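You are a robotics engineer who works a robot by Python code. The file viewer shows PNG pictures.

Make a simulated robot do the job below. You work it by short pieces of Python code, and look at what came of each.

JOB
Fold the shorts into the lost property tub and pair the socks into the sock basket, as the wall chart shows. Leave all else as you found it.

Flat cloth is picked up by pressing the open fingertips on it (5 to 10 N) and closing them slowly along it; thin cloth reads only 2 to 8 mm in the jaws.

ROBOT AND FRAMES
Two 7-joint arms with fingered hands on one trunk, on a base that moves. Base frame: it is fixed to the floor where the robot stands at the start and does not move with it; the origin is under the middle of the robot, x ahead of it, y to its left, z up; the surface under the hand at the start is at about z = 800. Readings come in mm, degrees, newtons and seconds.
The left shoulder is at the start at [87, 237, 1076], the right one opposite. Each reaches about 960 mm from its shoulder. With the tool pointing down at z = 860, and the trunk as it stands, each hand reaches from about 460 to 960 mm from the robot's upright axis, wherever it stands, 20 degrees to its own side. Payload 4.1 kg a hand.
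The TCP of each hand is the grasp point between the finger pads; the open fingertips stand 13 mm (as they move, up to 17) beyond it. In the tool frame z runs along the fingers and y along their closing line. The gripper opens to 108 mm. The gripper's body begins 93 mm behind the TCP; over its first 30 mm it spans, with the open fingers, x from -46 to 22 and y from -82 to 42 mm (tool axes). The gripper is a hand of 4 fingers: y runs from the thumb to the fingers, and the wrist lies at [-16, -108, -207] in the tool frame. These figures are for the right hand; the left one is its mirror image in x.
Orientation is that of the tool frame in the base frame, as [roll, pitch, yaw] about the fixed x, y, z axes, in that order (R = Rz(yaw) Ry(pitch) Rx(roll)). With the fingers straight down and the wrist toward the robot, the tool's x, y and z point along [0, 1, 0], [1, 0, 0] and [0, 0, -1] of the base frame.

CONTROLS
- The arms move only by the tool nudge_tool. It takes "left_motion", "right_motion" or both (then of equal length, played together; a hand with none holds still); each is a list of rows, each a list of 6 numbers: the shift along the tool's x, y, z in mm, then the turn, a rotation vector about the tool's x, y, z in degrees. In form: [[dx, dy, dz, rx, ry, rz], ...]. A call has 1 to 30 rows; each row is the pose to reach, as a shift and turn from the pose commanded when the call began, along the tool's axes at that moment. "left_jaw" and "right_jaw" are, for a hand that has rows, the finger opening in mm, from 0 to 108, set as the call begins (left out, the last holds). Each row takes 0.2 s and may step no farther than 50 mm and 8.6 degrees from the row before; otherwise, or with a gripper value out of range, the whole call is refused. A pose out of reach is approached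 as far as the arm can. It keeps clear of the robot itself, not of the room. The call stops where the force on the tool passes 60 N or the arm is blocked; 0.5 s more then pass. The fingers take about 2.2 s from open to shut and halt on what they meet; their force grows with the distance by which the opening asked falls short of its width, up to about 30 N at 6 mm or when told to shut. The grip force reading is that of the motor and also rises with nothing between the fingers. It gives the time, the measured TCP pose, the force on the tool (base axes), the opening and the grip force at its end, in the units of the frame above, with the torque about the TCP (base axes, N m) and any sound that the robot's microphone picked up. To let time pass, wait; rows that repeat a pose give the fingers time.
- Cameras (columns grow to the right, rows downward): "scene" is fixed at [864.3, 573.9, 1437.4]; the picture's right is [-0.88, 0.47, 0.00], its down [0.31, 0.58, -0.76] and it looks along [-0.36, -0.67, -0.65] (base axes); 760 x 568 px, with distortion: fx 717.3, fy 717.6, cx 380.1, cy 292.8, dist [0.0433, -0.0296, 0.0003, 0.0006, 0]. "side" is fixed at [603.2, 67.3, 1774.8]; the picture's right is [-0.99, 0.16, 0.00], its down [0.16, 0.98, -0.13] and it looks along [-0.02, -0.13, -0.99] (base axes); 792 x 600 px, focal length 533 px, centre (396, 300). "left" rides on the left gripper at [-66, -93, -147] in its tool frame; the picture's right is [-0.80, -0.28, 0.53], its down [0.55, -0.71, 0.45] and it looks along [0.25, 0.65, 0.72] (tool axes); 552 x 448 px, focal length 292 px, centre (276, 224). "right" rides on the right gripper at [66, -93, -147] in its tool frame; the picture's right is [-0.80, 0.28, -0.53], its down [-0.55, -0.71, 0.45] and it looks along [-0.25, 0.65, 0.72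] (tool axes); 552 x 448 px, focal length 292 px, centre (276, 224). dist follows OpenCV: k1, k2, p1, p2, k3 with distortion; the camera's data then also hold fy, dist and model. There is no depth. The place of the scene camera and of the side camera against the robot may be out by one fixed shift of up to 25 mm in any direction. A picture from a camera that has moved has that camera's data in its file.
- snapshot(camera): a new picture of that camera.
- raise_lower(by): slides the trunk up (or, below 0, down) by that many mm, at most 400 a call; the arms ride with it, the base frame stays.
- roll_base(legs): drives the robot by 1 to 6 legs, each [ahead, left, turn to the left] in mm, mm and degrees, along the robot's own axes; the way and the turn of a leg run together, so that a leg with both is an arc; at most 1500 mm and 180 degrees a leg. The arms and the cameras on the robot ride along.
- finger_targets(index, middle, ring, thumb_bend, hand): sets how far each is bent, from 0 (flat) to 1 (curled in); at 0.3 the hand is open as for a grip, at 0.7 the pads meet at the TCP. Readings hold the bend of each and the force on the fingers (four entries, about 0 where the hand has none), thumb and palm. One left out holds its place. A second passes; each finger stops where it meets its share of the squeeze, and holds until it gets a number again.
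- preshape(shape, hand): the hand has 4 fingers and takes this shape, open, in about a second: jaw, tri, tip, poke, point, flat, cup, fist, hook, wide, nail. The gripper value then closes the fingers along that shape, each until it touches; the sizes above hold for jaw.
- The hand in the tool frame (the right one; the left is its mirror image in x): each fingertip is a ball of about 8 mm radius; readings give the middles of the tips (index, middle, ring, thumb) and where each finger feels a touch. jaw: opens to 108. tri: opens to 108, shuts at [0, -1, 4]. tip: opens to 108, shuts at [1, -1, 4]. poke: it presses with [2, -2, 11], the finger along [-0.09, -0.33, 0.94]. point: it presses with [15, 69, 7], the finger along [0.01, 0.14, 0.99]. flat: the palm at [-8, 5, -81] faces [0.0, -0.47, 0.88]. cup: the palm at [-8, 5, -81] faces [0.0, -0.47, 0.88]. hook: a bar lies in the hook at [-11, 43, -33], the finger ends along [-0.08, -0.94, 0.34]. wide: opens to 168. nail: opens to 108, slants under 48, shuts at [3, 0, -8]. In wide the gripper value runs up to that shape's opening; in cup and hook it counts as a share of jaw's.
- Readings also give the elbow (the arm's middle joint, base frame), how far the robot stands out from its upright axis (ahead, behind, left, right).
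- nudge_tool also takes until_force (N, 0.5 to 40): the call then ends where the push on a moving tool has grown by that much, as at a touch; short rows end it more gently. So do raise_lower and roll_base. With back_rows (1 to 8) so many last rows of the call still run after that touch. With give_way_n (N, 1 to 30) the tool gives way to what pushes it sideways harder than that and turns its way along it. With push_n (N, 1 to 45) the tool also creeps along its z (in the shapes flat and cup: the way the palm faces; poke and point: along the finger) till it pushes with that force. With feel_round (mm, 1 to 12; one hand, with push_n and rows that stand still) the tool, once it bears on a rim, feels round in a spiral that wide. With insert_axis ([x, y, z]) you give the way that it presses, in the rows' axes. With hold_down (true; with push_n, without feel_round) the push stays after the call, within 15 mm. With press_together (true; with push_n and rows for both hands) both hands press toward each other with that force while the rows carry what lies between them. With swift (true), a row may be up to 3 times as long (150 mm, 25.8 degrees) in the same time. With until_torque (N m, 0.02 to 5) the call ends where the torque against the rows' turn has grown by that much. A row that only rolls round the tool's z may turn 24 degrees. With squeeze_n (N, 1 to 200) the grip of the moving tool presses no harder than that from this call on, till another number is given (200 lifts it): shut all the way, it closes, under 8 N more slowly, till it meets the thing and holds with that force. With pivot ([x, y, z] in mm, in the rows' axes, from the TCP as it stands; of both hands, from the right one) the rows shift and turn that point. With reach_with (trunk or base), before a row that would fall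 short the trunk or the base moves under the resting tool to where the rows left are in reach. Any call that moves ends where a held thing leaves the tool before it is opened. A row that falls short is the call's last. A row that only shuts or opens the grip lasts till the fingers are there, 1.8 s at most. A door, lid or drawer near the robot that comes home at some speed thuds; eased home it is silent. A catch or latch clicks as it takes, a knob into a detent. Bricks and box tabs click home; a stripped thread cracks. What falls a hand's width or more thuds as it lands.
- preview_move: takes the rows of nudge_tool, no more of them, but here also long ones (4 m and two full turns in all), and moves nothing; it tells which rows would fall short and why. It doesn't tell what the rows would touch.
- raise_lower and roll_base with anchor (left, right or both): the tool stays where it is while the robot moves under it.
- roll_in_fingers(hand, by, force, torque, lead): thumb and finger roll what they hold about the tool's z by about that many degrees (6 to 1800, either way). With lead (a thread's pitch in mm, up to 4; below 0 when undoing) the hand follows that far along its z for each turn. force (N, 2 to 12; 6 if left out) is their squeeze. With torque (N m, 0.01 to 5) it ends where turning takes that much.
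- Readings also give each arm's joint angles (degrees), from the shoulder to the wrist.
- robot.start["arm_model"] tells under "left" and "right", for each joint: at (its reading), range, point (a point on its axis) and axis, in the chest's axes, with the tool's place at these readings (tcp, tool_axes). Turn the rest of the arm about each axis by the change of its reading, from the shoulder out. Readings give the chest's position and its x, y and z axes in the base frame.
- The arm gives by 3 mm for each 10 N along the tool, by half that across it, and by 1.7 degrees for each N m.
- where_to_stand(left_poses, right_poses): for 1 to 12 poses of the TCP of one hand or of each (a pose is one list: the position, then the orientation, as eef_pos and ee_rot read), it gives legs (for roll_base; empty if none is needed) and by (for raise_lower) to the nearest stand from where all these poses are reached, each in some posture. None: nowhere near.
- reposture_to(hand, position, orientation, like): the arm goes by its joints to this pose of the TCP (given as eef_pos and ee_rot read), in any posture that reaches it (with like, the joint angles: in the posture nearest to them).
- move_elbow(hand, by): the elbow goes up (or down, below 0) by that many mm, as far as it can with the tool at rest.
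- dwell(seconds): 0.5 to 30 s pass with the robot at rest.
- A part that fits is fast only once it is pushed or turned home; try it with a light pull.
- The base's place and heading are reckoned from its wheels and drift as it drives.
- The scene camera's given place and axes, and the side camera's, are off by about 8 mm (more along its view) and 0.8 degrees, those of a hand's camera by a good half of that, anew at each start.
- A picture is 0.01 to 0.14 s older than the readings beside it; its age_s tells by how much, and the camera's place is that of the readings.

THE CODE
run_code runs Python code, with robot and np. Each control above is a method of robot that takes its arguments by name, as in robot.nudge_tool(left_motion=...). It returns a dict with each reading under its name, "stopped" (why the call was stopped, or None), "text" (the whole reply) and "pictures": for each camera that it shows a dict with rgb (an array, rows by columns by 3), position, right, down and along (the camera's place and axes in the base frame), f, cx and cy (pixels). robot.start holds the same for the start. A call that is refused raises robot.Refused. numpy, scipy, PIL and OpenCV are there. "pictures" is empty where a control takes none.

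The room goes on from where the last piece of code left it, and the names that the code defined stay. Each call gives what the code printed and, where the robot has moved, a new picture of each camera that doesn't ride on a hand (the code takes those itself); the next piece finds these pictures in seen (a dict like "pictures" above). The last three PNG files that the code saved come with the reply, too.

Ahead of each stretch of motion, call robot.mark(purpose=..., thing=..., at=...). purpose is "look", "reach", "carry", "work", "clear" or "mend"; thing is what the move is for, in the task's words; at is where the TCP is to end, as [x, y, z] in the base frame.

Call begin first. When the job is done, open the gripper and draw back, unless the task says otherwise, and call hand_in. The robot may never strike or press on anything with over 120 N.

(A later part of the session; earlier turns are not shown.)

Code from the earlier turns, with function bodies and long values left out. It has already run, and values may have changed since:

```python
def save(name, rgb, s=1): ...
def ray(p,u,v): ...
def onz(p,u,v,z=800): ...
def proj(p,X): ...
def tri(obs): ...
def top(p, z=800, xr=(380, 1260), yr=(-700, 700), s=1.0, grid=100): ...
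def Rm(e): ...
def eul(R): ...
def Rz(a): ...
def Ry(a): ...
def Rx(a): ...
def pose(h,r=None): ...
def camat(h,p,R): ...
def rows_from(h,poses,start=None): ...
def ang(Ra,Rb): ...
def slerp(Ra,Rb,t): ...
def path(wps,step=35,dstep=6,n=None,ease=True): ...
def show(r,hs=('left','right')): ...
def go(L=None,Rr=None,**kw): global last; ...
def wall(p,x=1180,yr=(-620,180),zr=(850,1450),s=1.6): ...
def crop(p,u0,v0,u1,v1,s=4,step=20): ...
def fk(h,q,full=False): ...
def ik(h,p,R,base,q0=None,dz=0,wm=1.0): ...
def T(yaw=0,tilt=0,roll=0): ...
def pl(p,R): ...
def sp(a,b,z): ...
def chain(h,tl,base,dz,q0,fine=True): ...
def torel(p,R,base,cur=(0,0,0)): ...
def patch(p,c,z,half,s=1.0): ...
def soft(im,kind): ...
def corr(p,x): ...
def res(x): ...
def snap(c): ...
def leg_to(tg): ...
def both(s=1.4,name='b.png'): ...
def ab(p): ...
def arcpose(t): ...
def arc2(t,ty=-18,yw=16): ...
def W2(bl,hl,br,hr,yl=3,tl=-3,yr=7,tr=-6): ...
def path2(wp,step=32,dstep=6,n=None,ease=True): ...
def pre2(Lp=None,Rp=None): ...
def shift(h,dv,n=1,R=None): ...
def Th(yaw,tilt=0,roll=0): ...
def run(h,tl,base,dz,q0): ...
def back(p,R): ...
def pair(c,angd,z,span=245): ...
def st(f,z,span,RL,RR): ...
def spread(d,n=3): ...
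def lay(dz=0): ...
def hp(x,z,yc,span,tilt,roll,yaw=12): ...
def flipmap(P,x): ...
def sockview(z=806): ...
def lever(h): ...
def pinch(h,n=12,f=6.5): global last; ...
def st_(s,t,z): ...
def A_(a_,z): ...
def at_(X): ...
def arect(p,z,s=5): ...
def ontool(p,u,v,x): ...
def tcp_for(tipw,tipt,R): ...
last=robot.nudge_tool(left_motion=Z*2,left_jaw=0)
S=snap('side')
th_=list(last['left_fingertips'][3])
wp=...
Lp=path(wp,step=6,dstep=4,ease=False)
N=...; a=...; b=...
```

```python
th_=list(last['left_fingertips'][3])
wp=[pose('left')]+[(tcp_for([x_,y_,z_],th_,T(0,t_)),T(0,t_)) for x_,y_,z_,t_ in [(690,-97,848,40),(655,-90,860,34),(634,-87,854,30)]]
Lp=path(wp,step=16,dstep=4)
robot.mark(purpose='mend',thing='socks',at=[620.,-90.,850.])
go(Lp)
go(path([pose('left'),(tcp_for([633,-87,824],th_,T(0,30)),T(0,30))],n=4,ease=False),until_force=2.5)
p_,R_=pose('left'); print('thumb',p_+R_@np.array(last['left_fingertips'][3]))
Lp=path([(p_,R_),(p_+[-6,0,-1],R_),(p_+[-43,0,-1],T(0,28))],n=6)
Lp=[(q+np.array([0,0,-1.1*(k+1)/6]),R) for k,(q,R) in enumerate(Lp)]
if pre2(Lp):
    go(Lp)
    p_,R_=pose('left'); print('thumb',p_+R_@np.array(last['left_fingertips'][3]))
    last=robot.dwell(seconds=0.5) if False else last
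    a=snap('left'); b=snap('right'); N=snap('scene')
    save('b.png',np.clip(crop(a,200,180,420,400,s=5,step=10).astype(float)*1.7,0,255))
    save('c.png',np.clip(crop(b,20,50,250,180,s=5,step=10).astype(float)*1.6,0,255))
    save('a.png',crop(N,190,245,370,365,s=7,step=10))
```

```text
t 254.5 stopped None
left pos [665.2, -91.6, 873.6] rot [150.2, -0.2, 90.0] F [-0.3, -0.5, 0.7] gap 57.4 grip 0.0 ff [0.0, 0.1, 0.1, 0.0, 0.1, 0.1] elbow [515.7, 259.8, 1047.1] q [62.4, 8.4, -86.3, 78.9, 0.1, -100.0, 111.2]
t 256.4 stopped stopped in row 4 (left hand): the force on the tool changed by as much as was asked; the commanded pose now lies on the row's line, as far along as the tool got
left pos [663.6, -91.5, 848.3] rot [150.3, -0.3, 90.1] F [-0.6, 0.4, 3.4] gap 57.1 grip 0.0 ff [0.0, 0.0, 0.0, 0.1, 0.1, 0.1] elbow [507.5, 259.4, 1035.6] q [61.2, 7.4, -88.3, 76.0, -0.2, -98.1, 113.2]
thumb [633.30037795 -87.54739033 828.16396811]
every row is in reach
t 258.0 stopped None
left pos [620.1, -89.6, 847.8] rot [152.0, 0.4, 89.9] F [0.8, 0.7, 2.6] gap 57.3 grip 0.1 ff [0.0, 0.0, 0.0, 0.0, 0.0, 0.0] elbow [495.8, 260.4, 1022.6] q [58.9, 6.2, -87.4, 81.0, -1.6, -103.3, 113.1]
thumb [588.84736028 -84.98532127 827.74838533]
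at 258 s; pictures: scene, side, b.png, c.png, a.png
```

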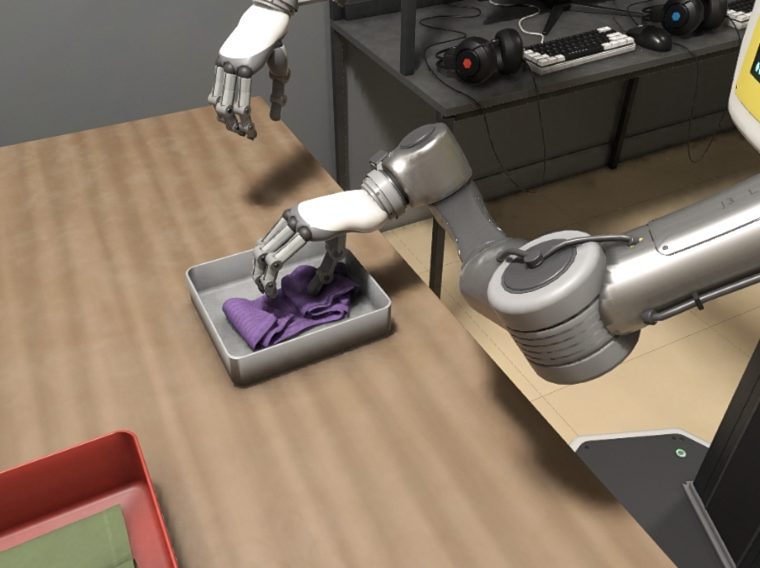

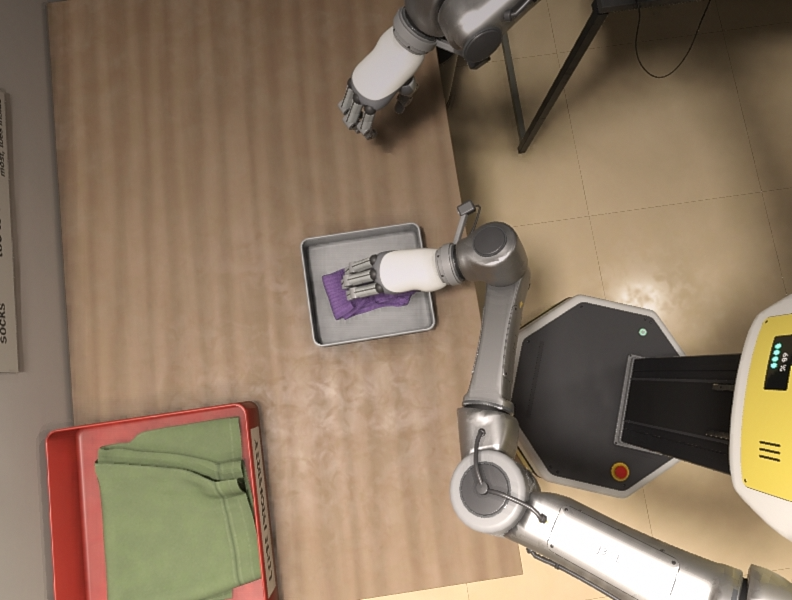

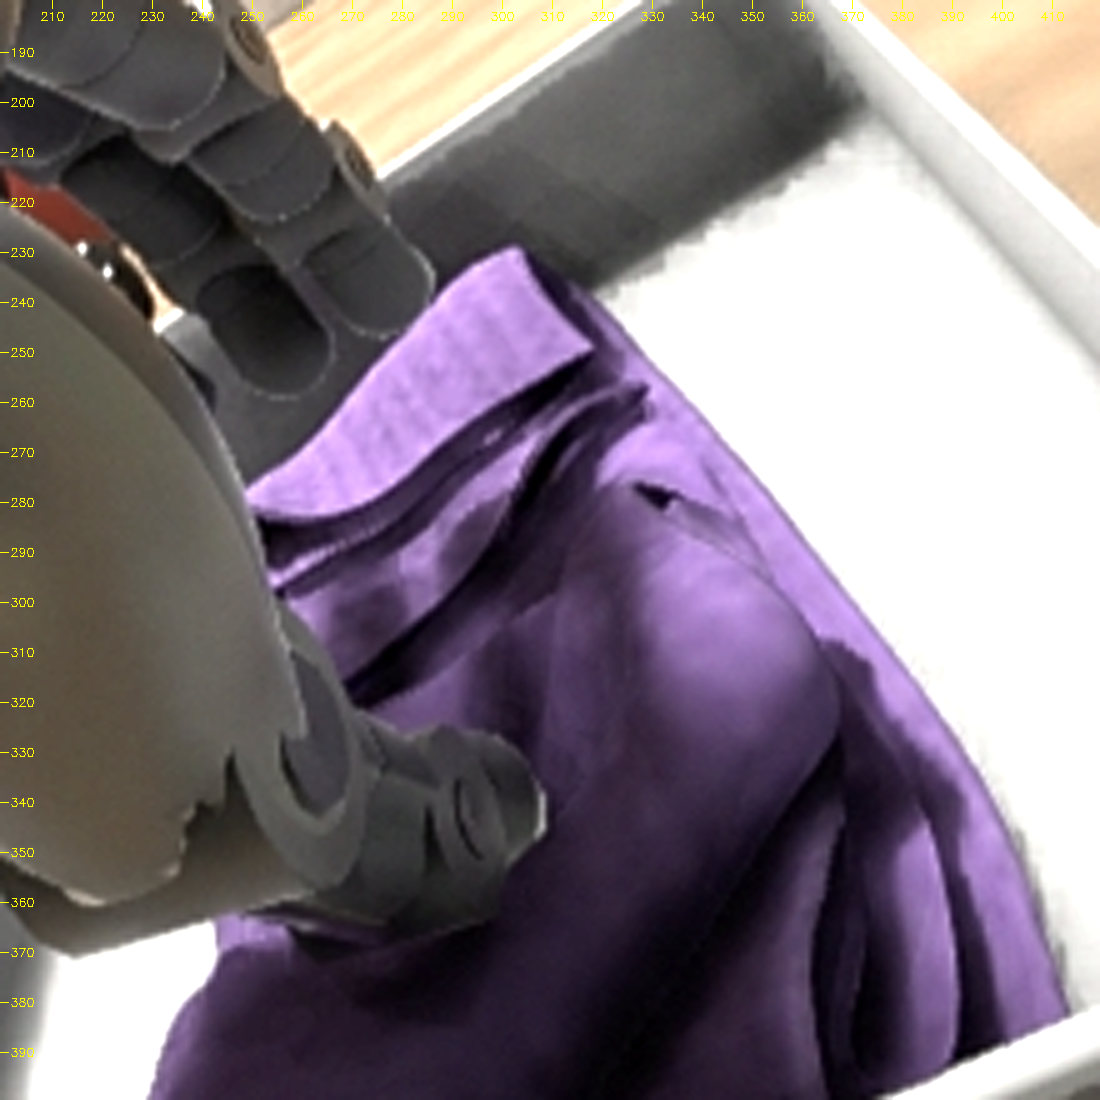

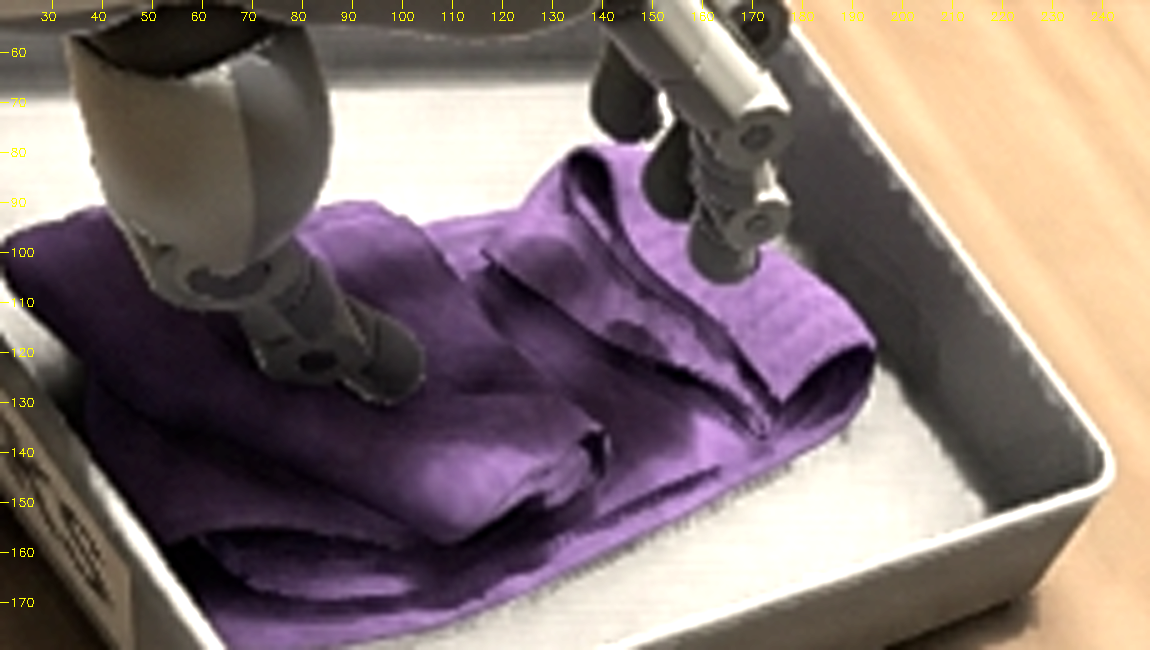

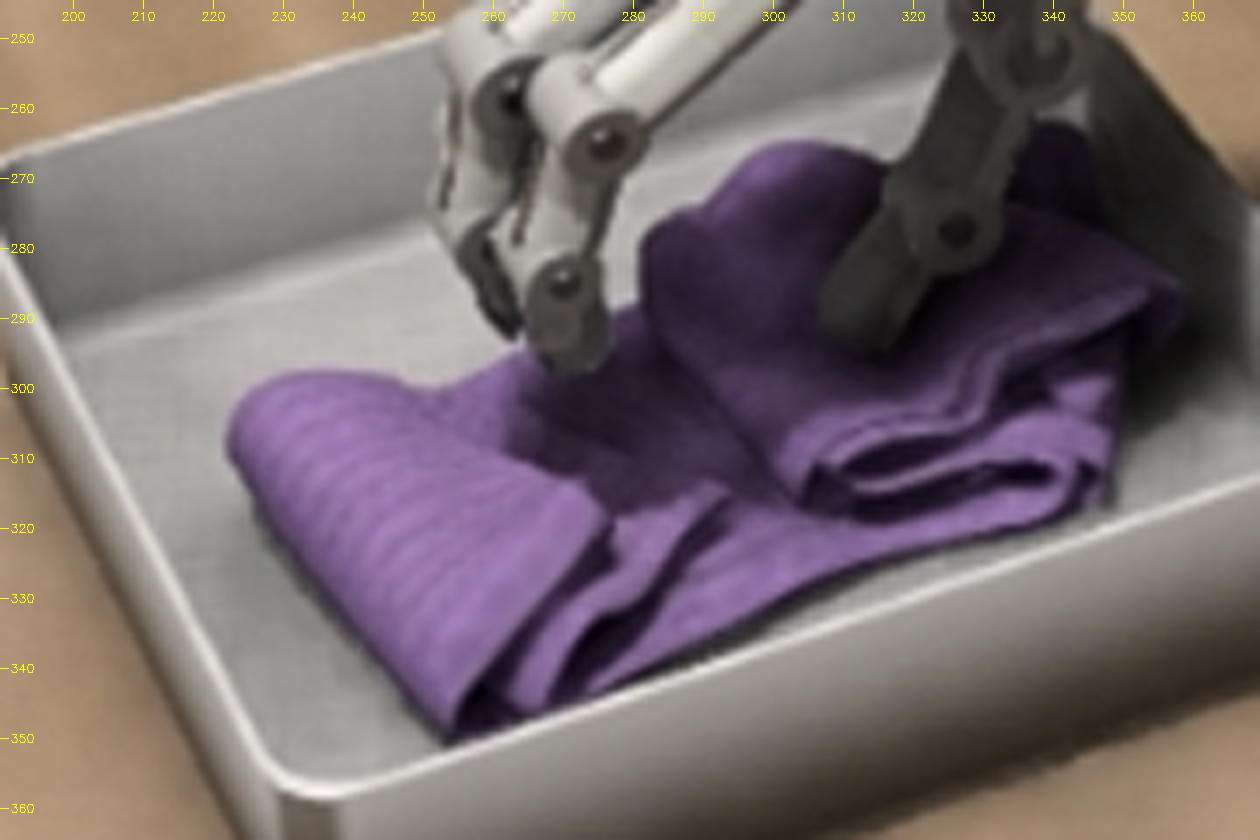

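```python
th_=list(last['left_fingertips'][3])
wp=[pose('left')]+[(tcp_for([x_,y_,z_],th_,T(0,t_)),T(0,t_)) for x_,y_,z_,t_ in [(596,-85,851,28),(630,-84,850,27),(640,-82,822,28),(660,-82,821.5,36),(678,-83,822.5,40),(692,-85,827,42)]]
Lp=path(wp,step=11,dstep=4,ease=False)
print(len(Lp))
for p_,R_ in Lp: print((p_+R_@np.array(th_)).round(),(p_+R_@np.array([9,37,5])).round())
if pre2(Lp):
    robot.mark(purpose='mend',thing='socks',at=[float(x) for x in wp[-1][0]])
    go(Lp)
    p_,R_=pose('left'); print([ (p_+R_@np.array(t_)).round() for t_ in last['left_fingertips']])
    a=snap('left'); b=snap('right'); N=snap('scene')
    save('b.png',np.clip(crop(a,185,220,405,420,s=5,step=10).astype(float)*1.8,0,255))
    save('c.png',np.clip(crop(b,60,60,260,180,s=6,step=10).astype(float)*1.8,0,255))
    save('a.png',crop(N,180,245,370,365,s=6,step=10))
```

```text
13
[591. -85. 842.] [657. -81. 875.]
[595. -85. 851.] [661. -81. 884.]
[602. -85. 851.] [669. -81. 884.]
[615. -85. 851.] [682. -80. 883.]
[627. -84. 850.] [694. -80. 882.]
[633. -84. 846.] [699. -79. 878.]
[636. -83. 832.] [702. -78. 865.]
[639. -82. 822.] [706. -78. 855.]
[647. -82. 821.] [712. -78. 858.]
[658. -82. 821.] [720. -78. 863.]
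[670. -82. 822.] [729. -78. 866.]
[681. -83. 823.] [739. -79. 870.]
[692. -85. 827.] [748. -81. 875.]
every row is in reach
t 261.0 stopped None
left pos [719.8, -90.2, 854.5] rot [137.9, -0.4, 90.2] F [0.3, -0.1, -0.7] gap 57.8 grip 0.2 ff [0.1, 0.0, 0.0, 0.0, 0.0, 0.1] elbow [503.4, 250.9, 1038.6] q [62.0, 6.3, -93.3, 64.2, -8.4, -93.2, 117.4]
[array([750., -99., 875.]), array([751., -81., 876.]), array([747., -62., 880.]), array([694., -85., 828.])]
at 261 s; pictures: scene, side, b.png, c.png, a.png
```

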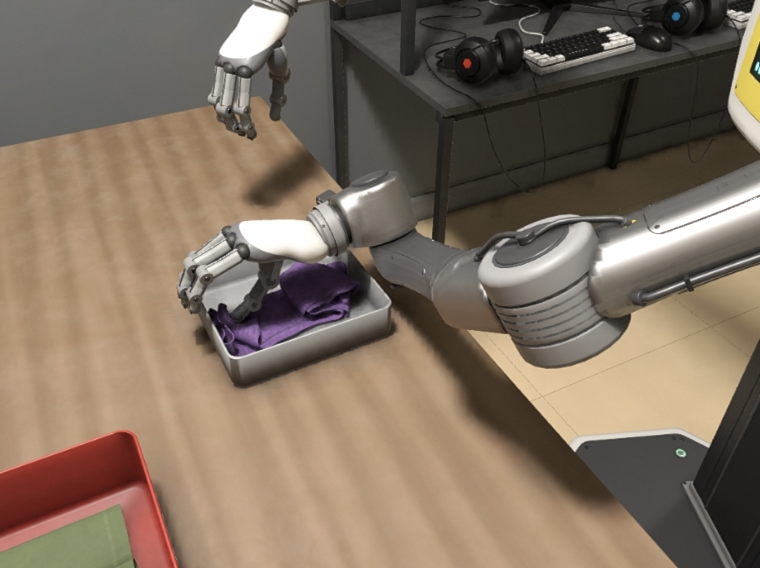

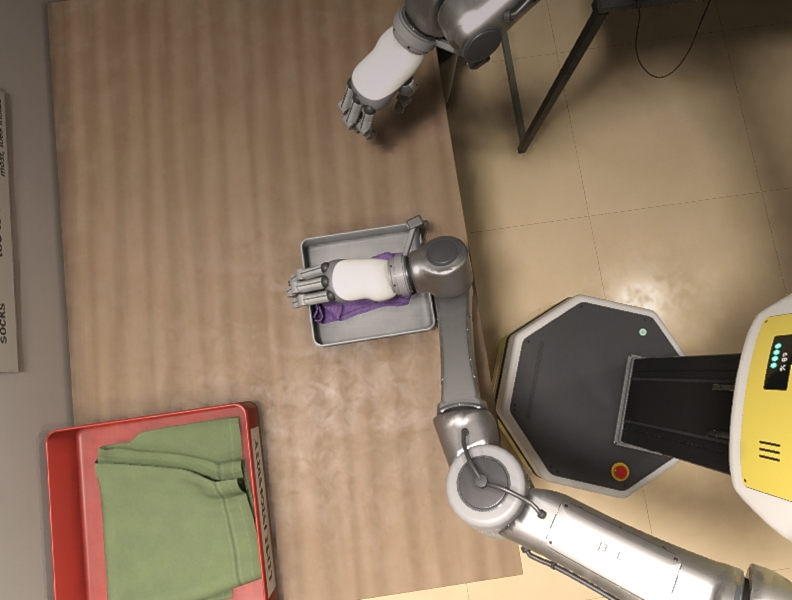

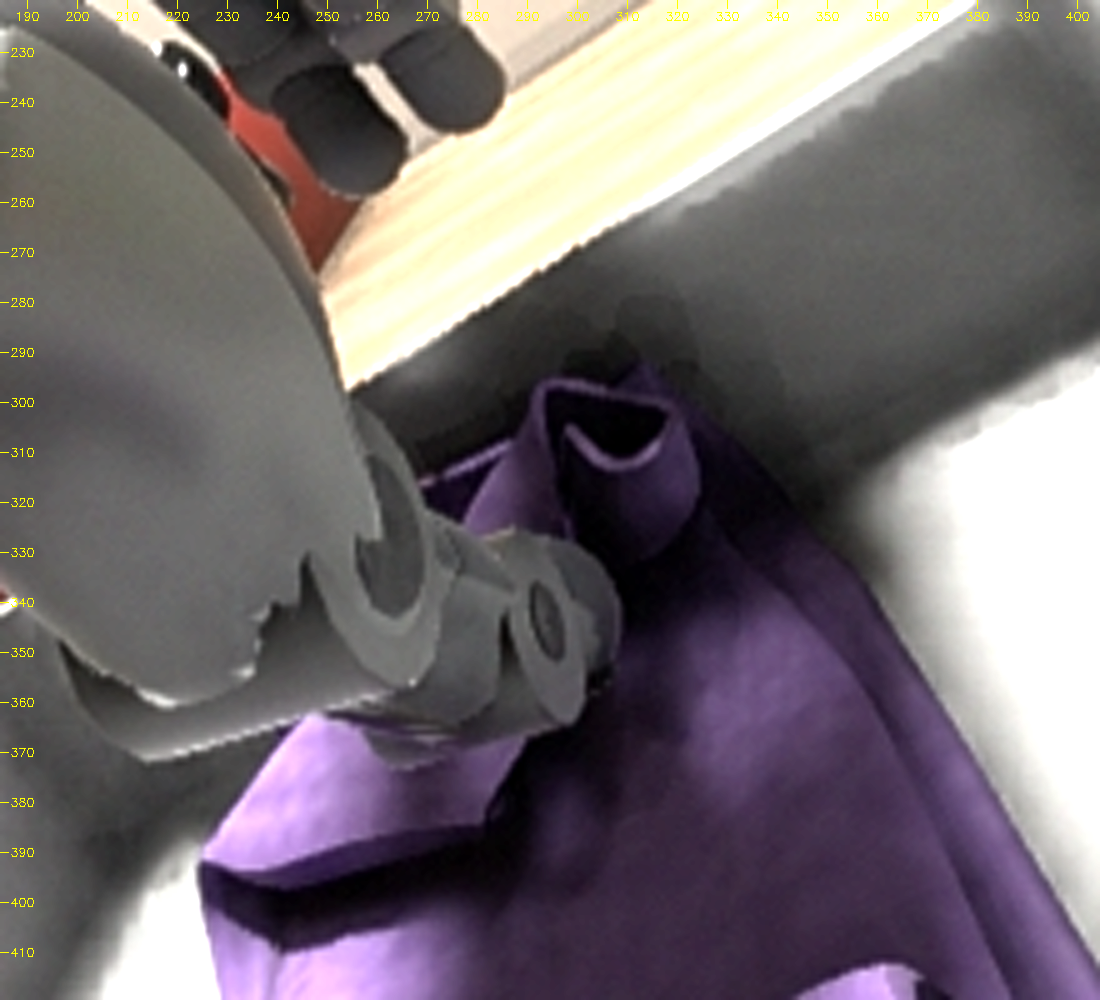

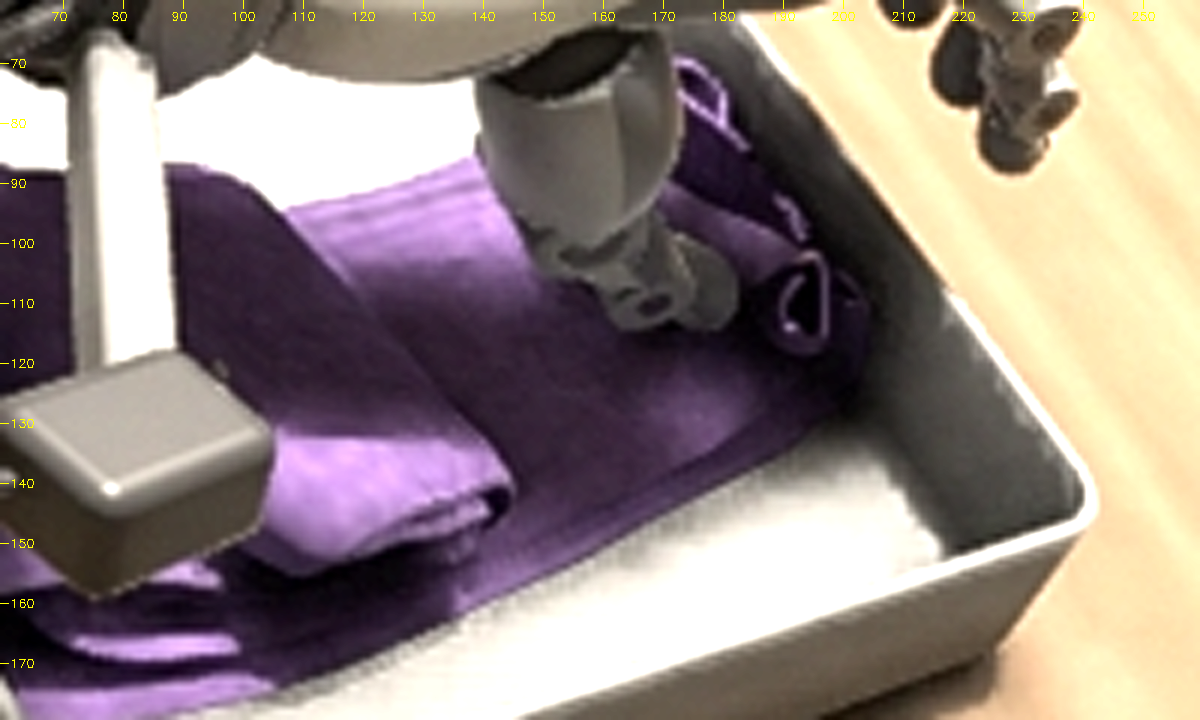

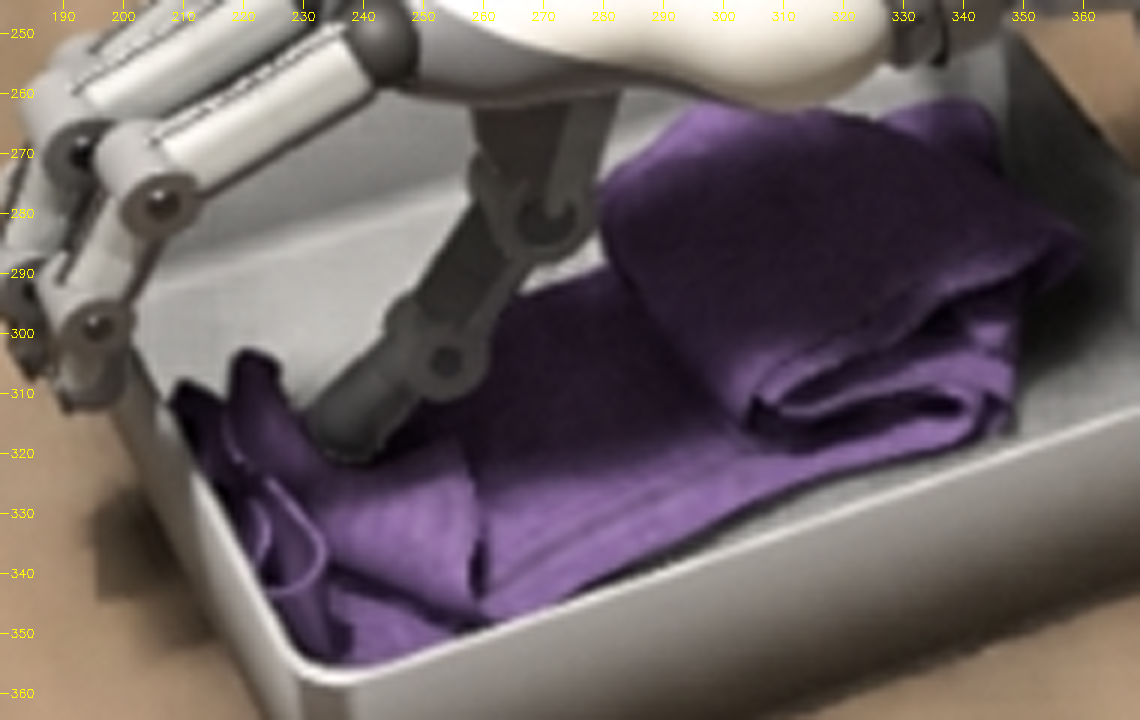

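```python
th_=list(last['left_fingertips'][3])
wp=[pose('left')]+[(tcp_for([x_,y_,z_],th_,T(0,t_)),T(0,t_)) for x_,y_,z_,t_ in [(701,-84,828,42),(705,-83,836,41),(701,-82,851,38)]]
Lp=path(wp,n=5,ease=False)
go(Lp)
p_,R_=pose('left'); print([ (p_+R_@np.array(t_)).round() for t_ in last['left_fingertips']])
a=snap('left'); b=snap('right'); N=snap('scene')
save('b.png',np.clip(crop(a,185,250,405,448,s=5,step=10).astype(float)*1.8,0,255))
save('c.png',np.clip(crop(b,60,50,260,180,s=6,step=10).astype(float)*1.8,0,255))
save('a.png',crop(N,180,245,370,365,s=6,step=10))
```

```text
t 262.5 stopped None
left pos [727.5, -85.4, 875.3] rot [141.8, 0.4, 89.9] F [0.1, 0.2, 1.2] gap 57.8 grip 0.1 ff [0.1, 0.0, 0.0, 0.0, 0.1, 0.0] elbow [519.7, 262.1, 1054.7] q [63.8, 9.4, -90.3, 69.5, -4.7, -93.1, 114.9]
[array([759., -94., 894.]), array([760., -77., 894.]), array([756., -57., 898.]), array([700., -81., 850.])]
at 263 s; pictures: scene, side, b.png, c.png, a.png
```

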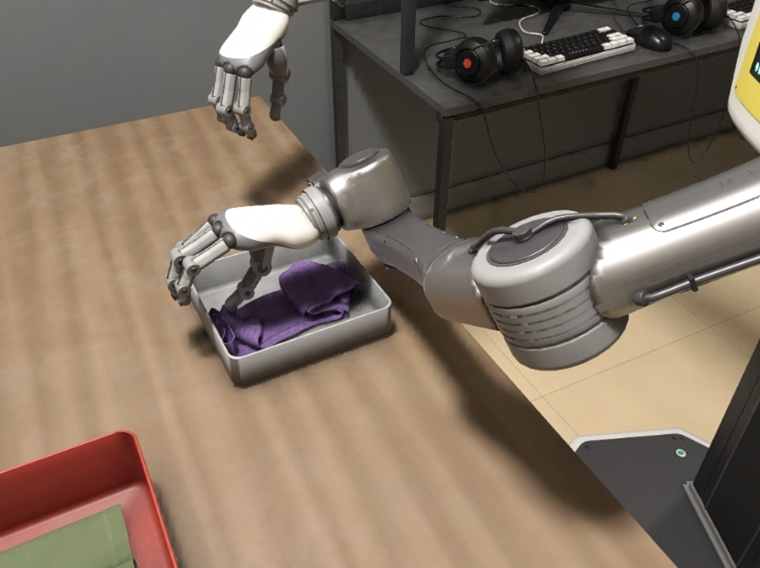

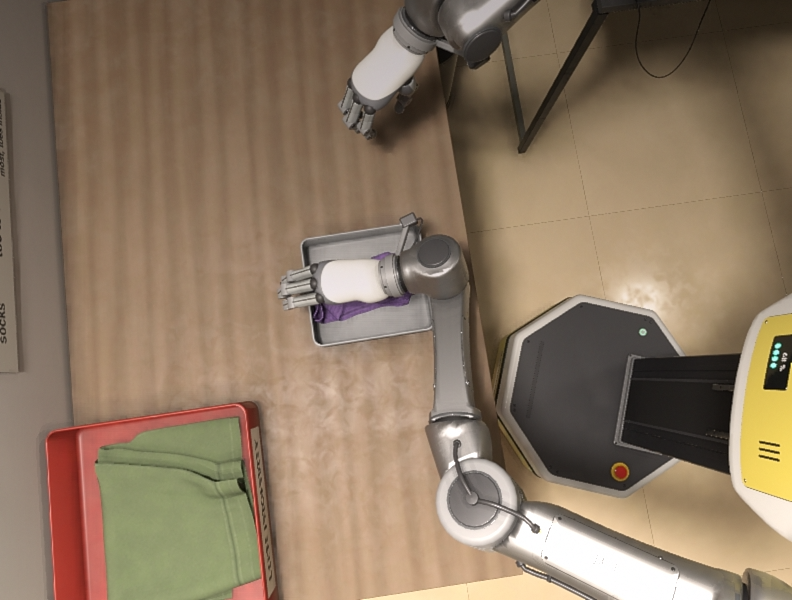

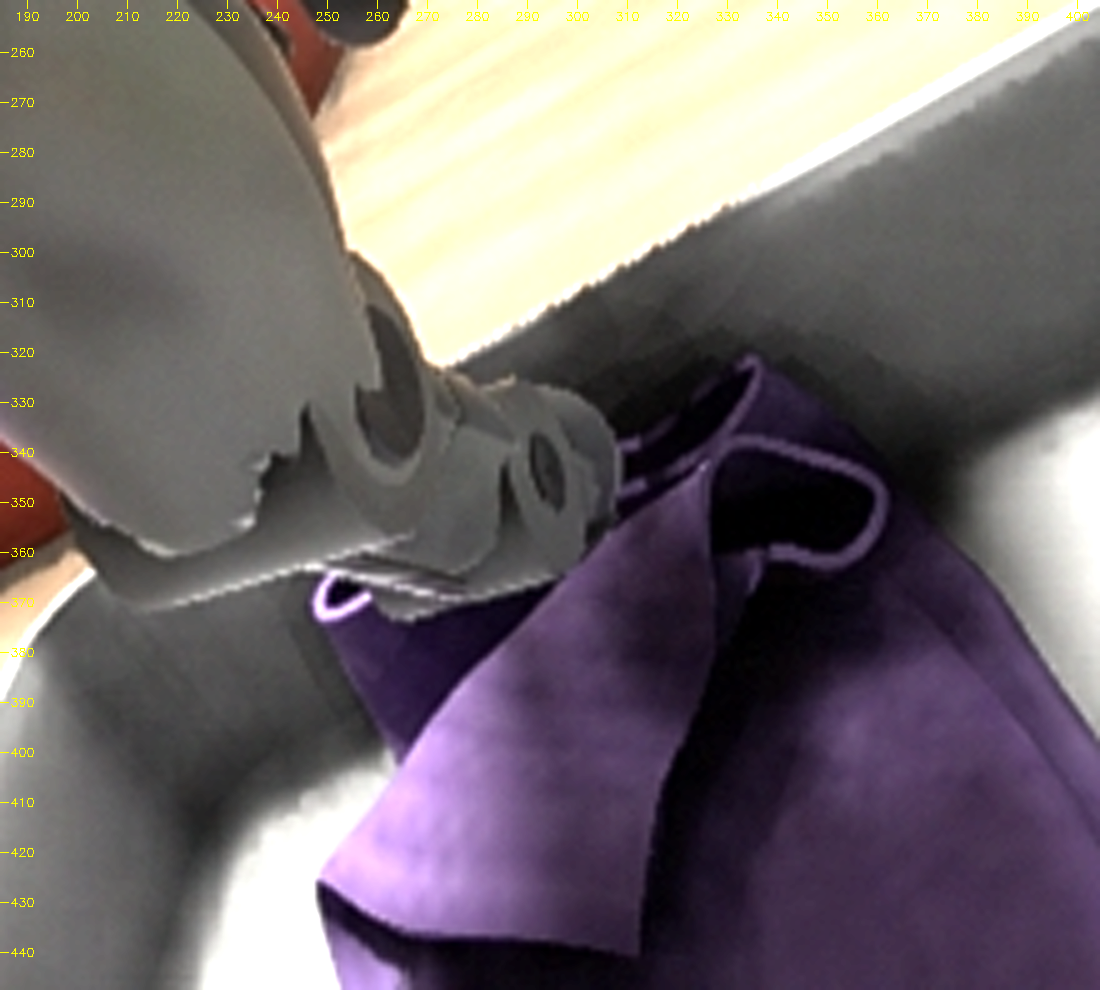

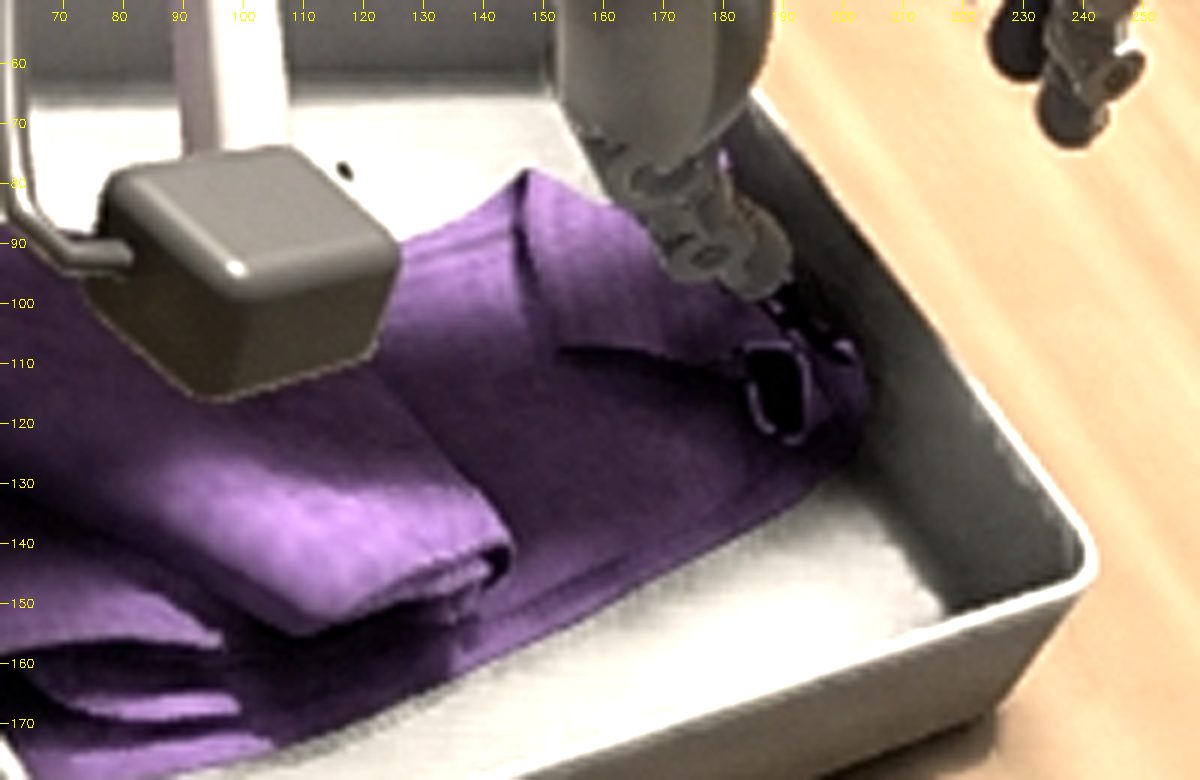

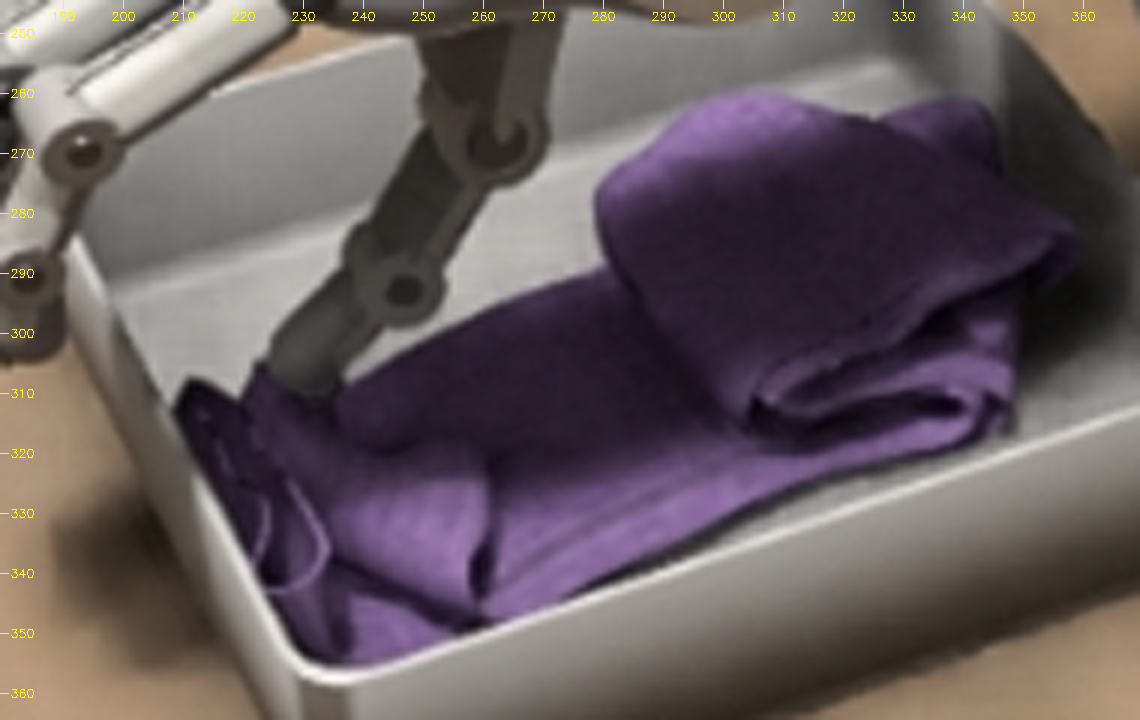

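```python
import inspect
from PIL import Image
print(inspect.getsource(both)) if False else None
ps={c:snap(c) for c in ('scene','side','left','right')}
def bright(im,g=0.7):
    a=np.asarray(im).astype(float)/255
    return Image.fromarray((255*a**g).astype(np.uint8))
a=crop(ps['scene'],180,245,370,365,s=6)
print(type(a))
def toimg(a):
    return a if isinstance(a,Image.Image) else Image.fromarray(np.asarray(a))
toimg(a).save('a.png')
bright(toimg(crop(ps['right'],60,50,260,180,s=6))).save('b.png')
bright(toimg(crop(ps['left'],100,120,460,448,s=3)),0.8).save('c.png')
```

```text
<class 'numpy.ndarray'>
at 263 s; pictures: a.png, b.png, c.png
```

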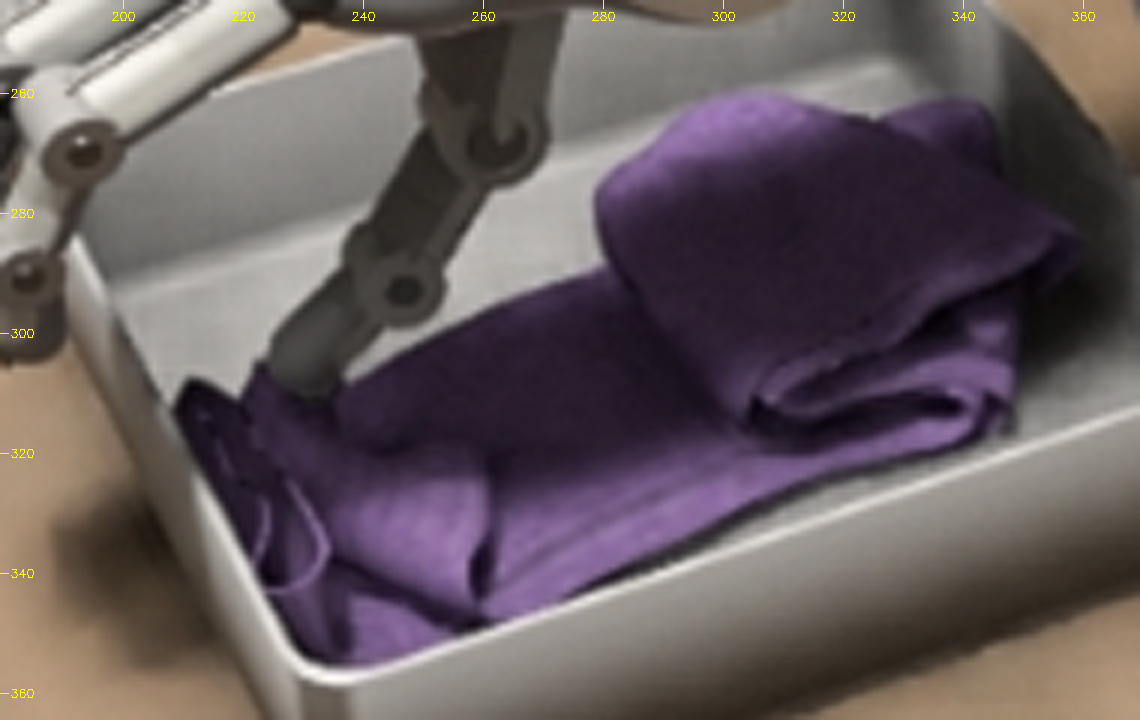

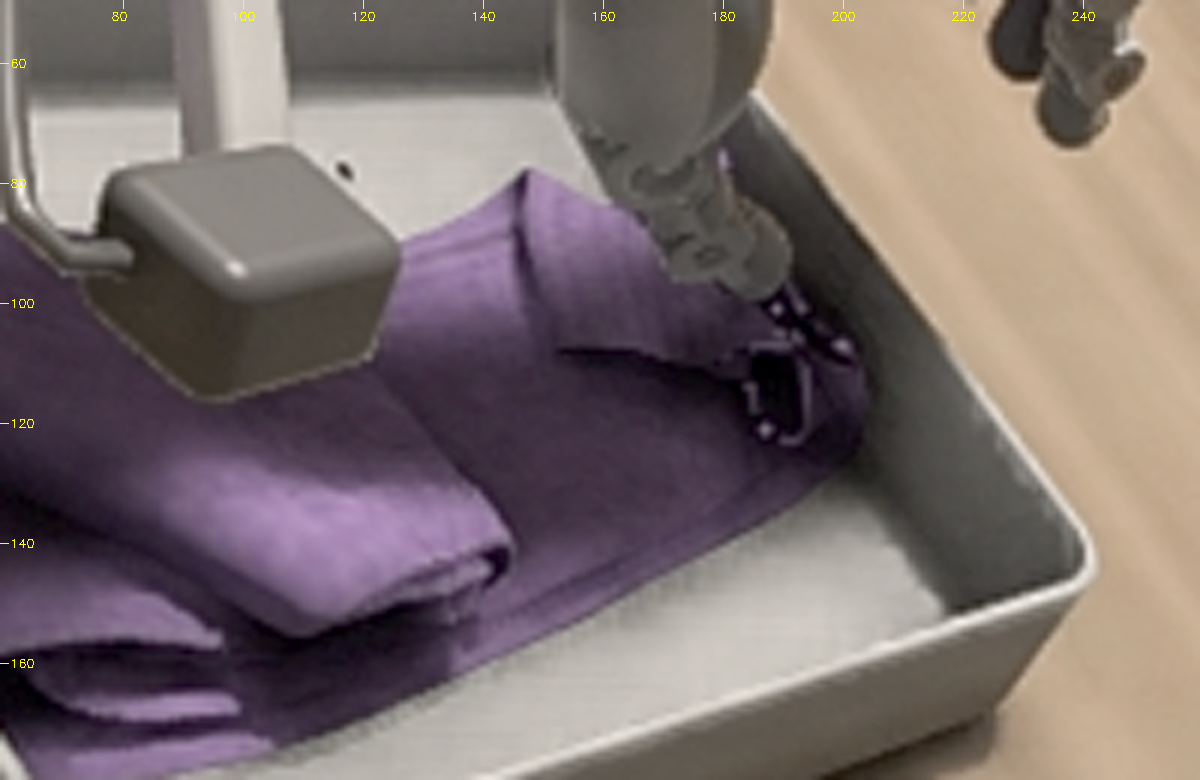

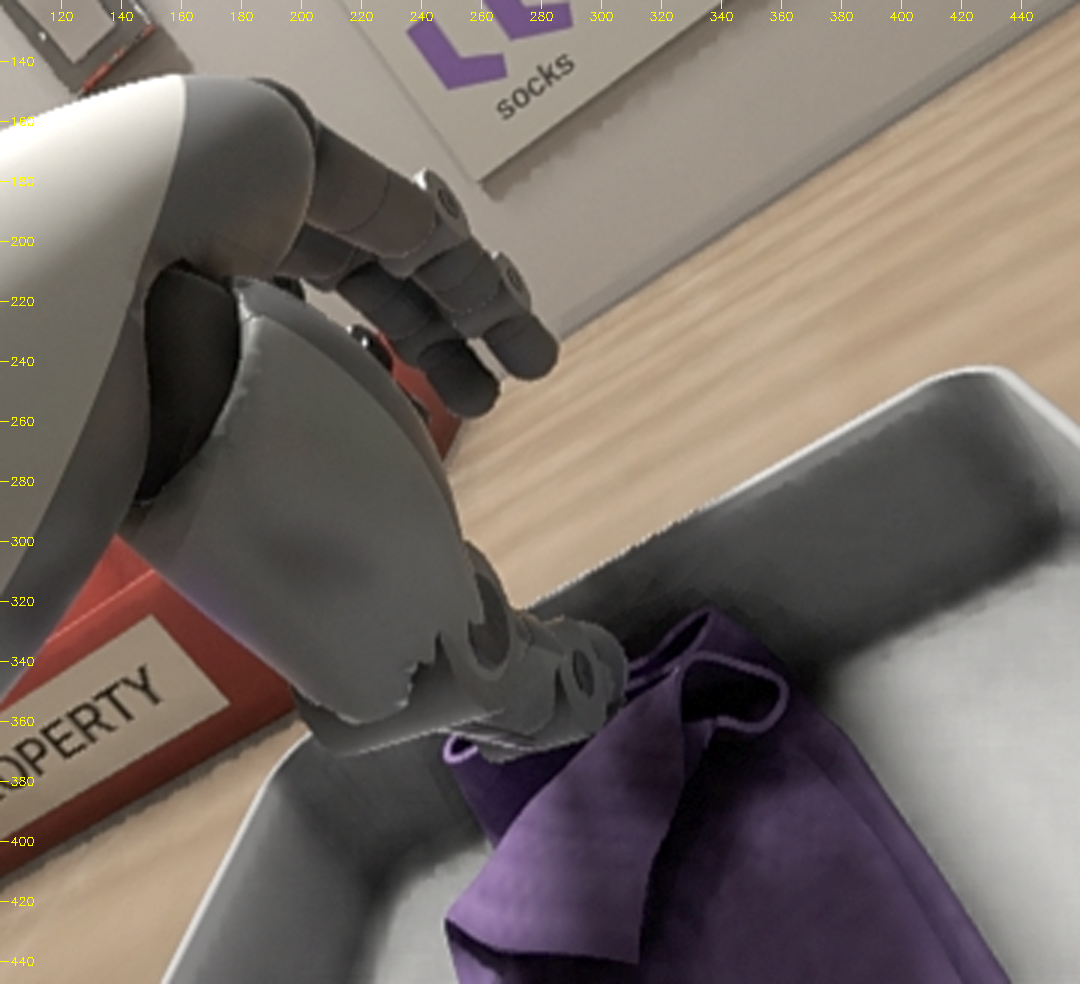

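```python
print('corner tip',tri([(ps['right'],152,108),(ps['left'],312,441),(ps['scene'],260,321)]))
print('fold left end',tri([(ps['right'],147.5,79),(ps['left'],248,426),(ps['scene'],259,346)]))
print('upper right corner',tri([(ps['right'],193,121),(ps['left'],361,350),(ps['scene'],223,305)]))
print('lower right corner',tri([(ps['right'],201,107),(ps['left'],336,323),(ps['scene'],211,308)]))
print('lower left corner',tri([(ps['right'],180,75),(ps['left'],249,368),(ps['scene'],224,342)]))
toimg(top(ps['side'],z=825,xr=(480,800),yr=(-230,50),s=3,grid=20)).save('a.png')
```

```text
corner tip (array([670.93776218, -72.94747103, 817.79661347]), [1.2, 0.6, 0.8])
fold left end (array([690.92845178, -30.05347084, 821.03842639]), [1.3, 2.4, 1.7])
upper right corner (array([ 703.77898451, -111.20735105,  827.22540085]), [1.2, 1.5, 2.3])
lower right corner (array([ 721.44941611, -101.81016828,  837.29109706]), [2.7, 1.9, 1.8])
lower left corner (array([727.24299421, -37.98142056, 835.26503042]), [4.4, 5.5, 1.5])
at 263 s; pictures: a.png
```

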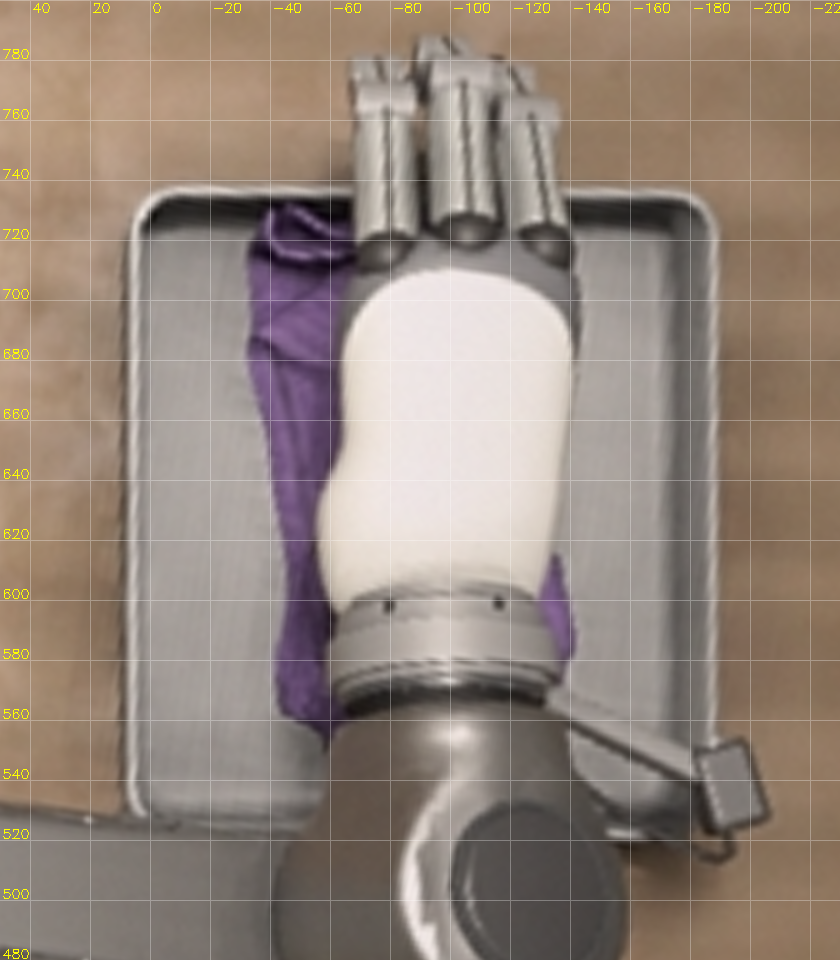

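```python
def wp(tipw,tilt,yaw=0):
    R=T(yaw,tilt); return (tcp_for(np.array(tipw,float),th_,R),R)
W=[wp((662,-78,846),35),wp((654,-77,830),34),wp((654,-77,821.5),34)]
rows=path([pose('left')]+W,step=14,dstep=3) if False else None
import textwrap
print(pose('left'))
print(path.__doc__, go.__doc__, pre2.__doc__)
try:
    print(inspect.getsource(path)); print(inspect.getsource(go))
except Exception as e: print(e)
import dis
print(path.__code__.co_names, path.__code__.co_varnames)
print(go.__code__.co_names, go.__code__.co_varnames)
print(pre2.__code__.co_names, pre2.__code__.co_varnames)
P=path([pose('left')]+W,step=14,dstep=3)
print(len(P),P[0],P[-1])
```

```text
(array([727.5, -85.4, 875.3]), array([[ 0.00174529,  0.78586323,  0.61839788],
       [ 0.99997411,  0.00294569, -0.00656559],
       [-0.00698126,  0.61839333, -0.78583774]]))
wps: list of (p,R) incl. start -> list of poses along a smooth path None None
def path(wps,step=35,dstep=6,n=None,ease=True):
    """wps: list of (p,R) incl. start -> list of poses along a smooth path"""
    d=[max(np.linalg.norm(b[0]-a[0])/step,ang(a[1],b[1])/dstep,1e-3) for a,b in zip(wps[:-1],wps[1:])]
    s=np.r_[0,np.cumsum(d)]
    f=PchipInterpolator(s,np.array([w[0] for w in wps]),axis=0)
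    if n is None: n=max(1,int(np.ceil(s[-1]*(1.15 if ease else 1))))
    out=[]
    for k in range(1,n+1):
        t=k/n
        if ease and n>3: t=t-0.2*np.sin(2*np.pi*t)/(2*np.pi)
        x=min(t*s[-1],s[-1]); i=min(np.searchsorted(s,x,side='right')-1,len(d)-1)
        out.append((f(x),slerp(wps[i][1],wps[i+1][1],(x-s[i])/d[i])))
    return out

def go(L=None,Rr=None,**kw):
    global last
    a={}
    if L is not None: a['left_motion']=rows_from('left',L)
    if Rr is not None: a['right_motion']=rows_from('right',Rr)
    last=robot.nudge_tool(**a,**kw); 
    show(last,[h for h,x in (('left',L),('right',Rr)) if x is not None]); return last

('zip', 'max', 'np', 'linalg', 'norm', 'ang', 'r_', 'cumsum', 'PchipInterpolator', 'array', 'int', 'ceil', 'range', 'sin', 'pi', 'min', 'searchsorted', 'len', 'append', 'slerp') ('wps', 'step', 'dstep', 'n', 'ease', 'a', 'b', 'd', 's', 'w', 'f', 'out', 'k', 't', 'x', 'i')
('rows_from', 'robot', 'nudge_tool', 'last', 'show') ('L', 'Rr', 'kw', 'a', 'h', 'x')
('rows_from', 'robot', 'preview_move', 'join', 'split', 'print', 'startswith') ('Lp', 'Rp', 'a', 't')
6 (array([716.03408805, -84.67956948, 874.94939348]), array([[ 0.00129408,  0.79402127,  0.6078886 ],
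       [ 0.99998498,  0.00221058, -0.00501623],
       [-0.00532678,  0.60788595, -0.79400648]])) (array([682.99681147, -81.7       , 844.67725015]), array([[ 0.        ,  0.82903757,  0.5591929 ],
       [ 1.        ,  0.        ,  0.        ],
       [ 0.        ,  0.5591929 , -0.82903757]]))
at 263 s; pictures: none, as the robot has not moved
```

```python
W1=[wp((664,-78,846),35),wp((654,-77,831),34),wp((655,-77,821.5),34)]
W2=[wp((675,-70,821.5),35),wp((694,-63,822),37),wp((700,-61,828),38)]
P=path([pose('left')]+W1,step=14,dstep=3)+path([W1[-1]]+W2,step=7,dstep=3,ease=False)
pre2(P)
robot.mark(purpose='mend',thing='socks',at=[float(v) for v in P[-1][0]])
r=go(P)
def views(lc=(100,160,460,448)):
    global ps
    ps={c:snap(c) for c in ('scene','left','right')}
    toimg(crop(ps['scene'],180,245,370,365,s=6)).save('a.png')
    bright(toimg(crop(ps['right'],40,40,260,190,s=5))).save('b.png')
    bright(toimg(crop(ps['left'],*lc,s=3)),0.8).save('c.png')
views()
```

```text
every row is in reach
t 266.0 stopped None
left pos [727.1, -67.4, 854.7] rot [142.0, -0.3, 90.2] F [0.0, -0.1, -0.2] gap 57.8 grip 0.0 ff [0.0, 0.0, 0.1, 0.0, 0.1, 0.0] elbow [520.0, 276.2, 1044.6] q [61.9, 11.0, -91.9, 70.7, -5.7, -92.9, 116.3]
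at 266 s; pictures: scene, side, a.png, b.png, c.png
```

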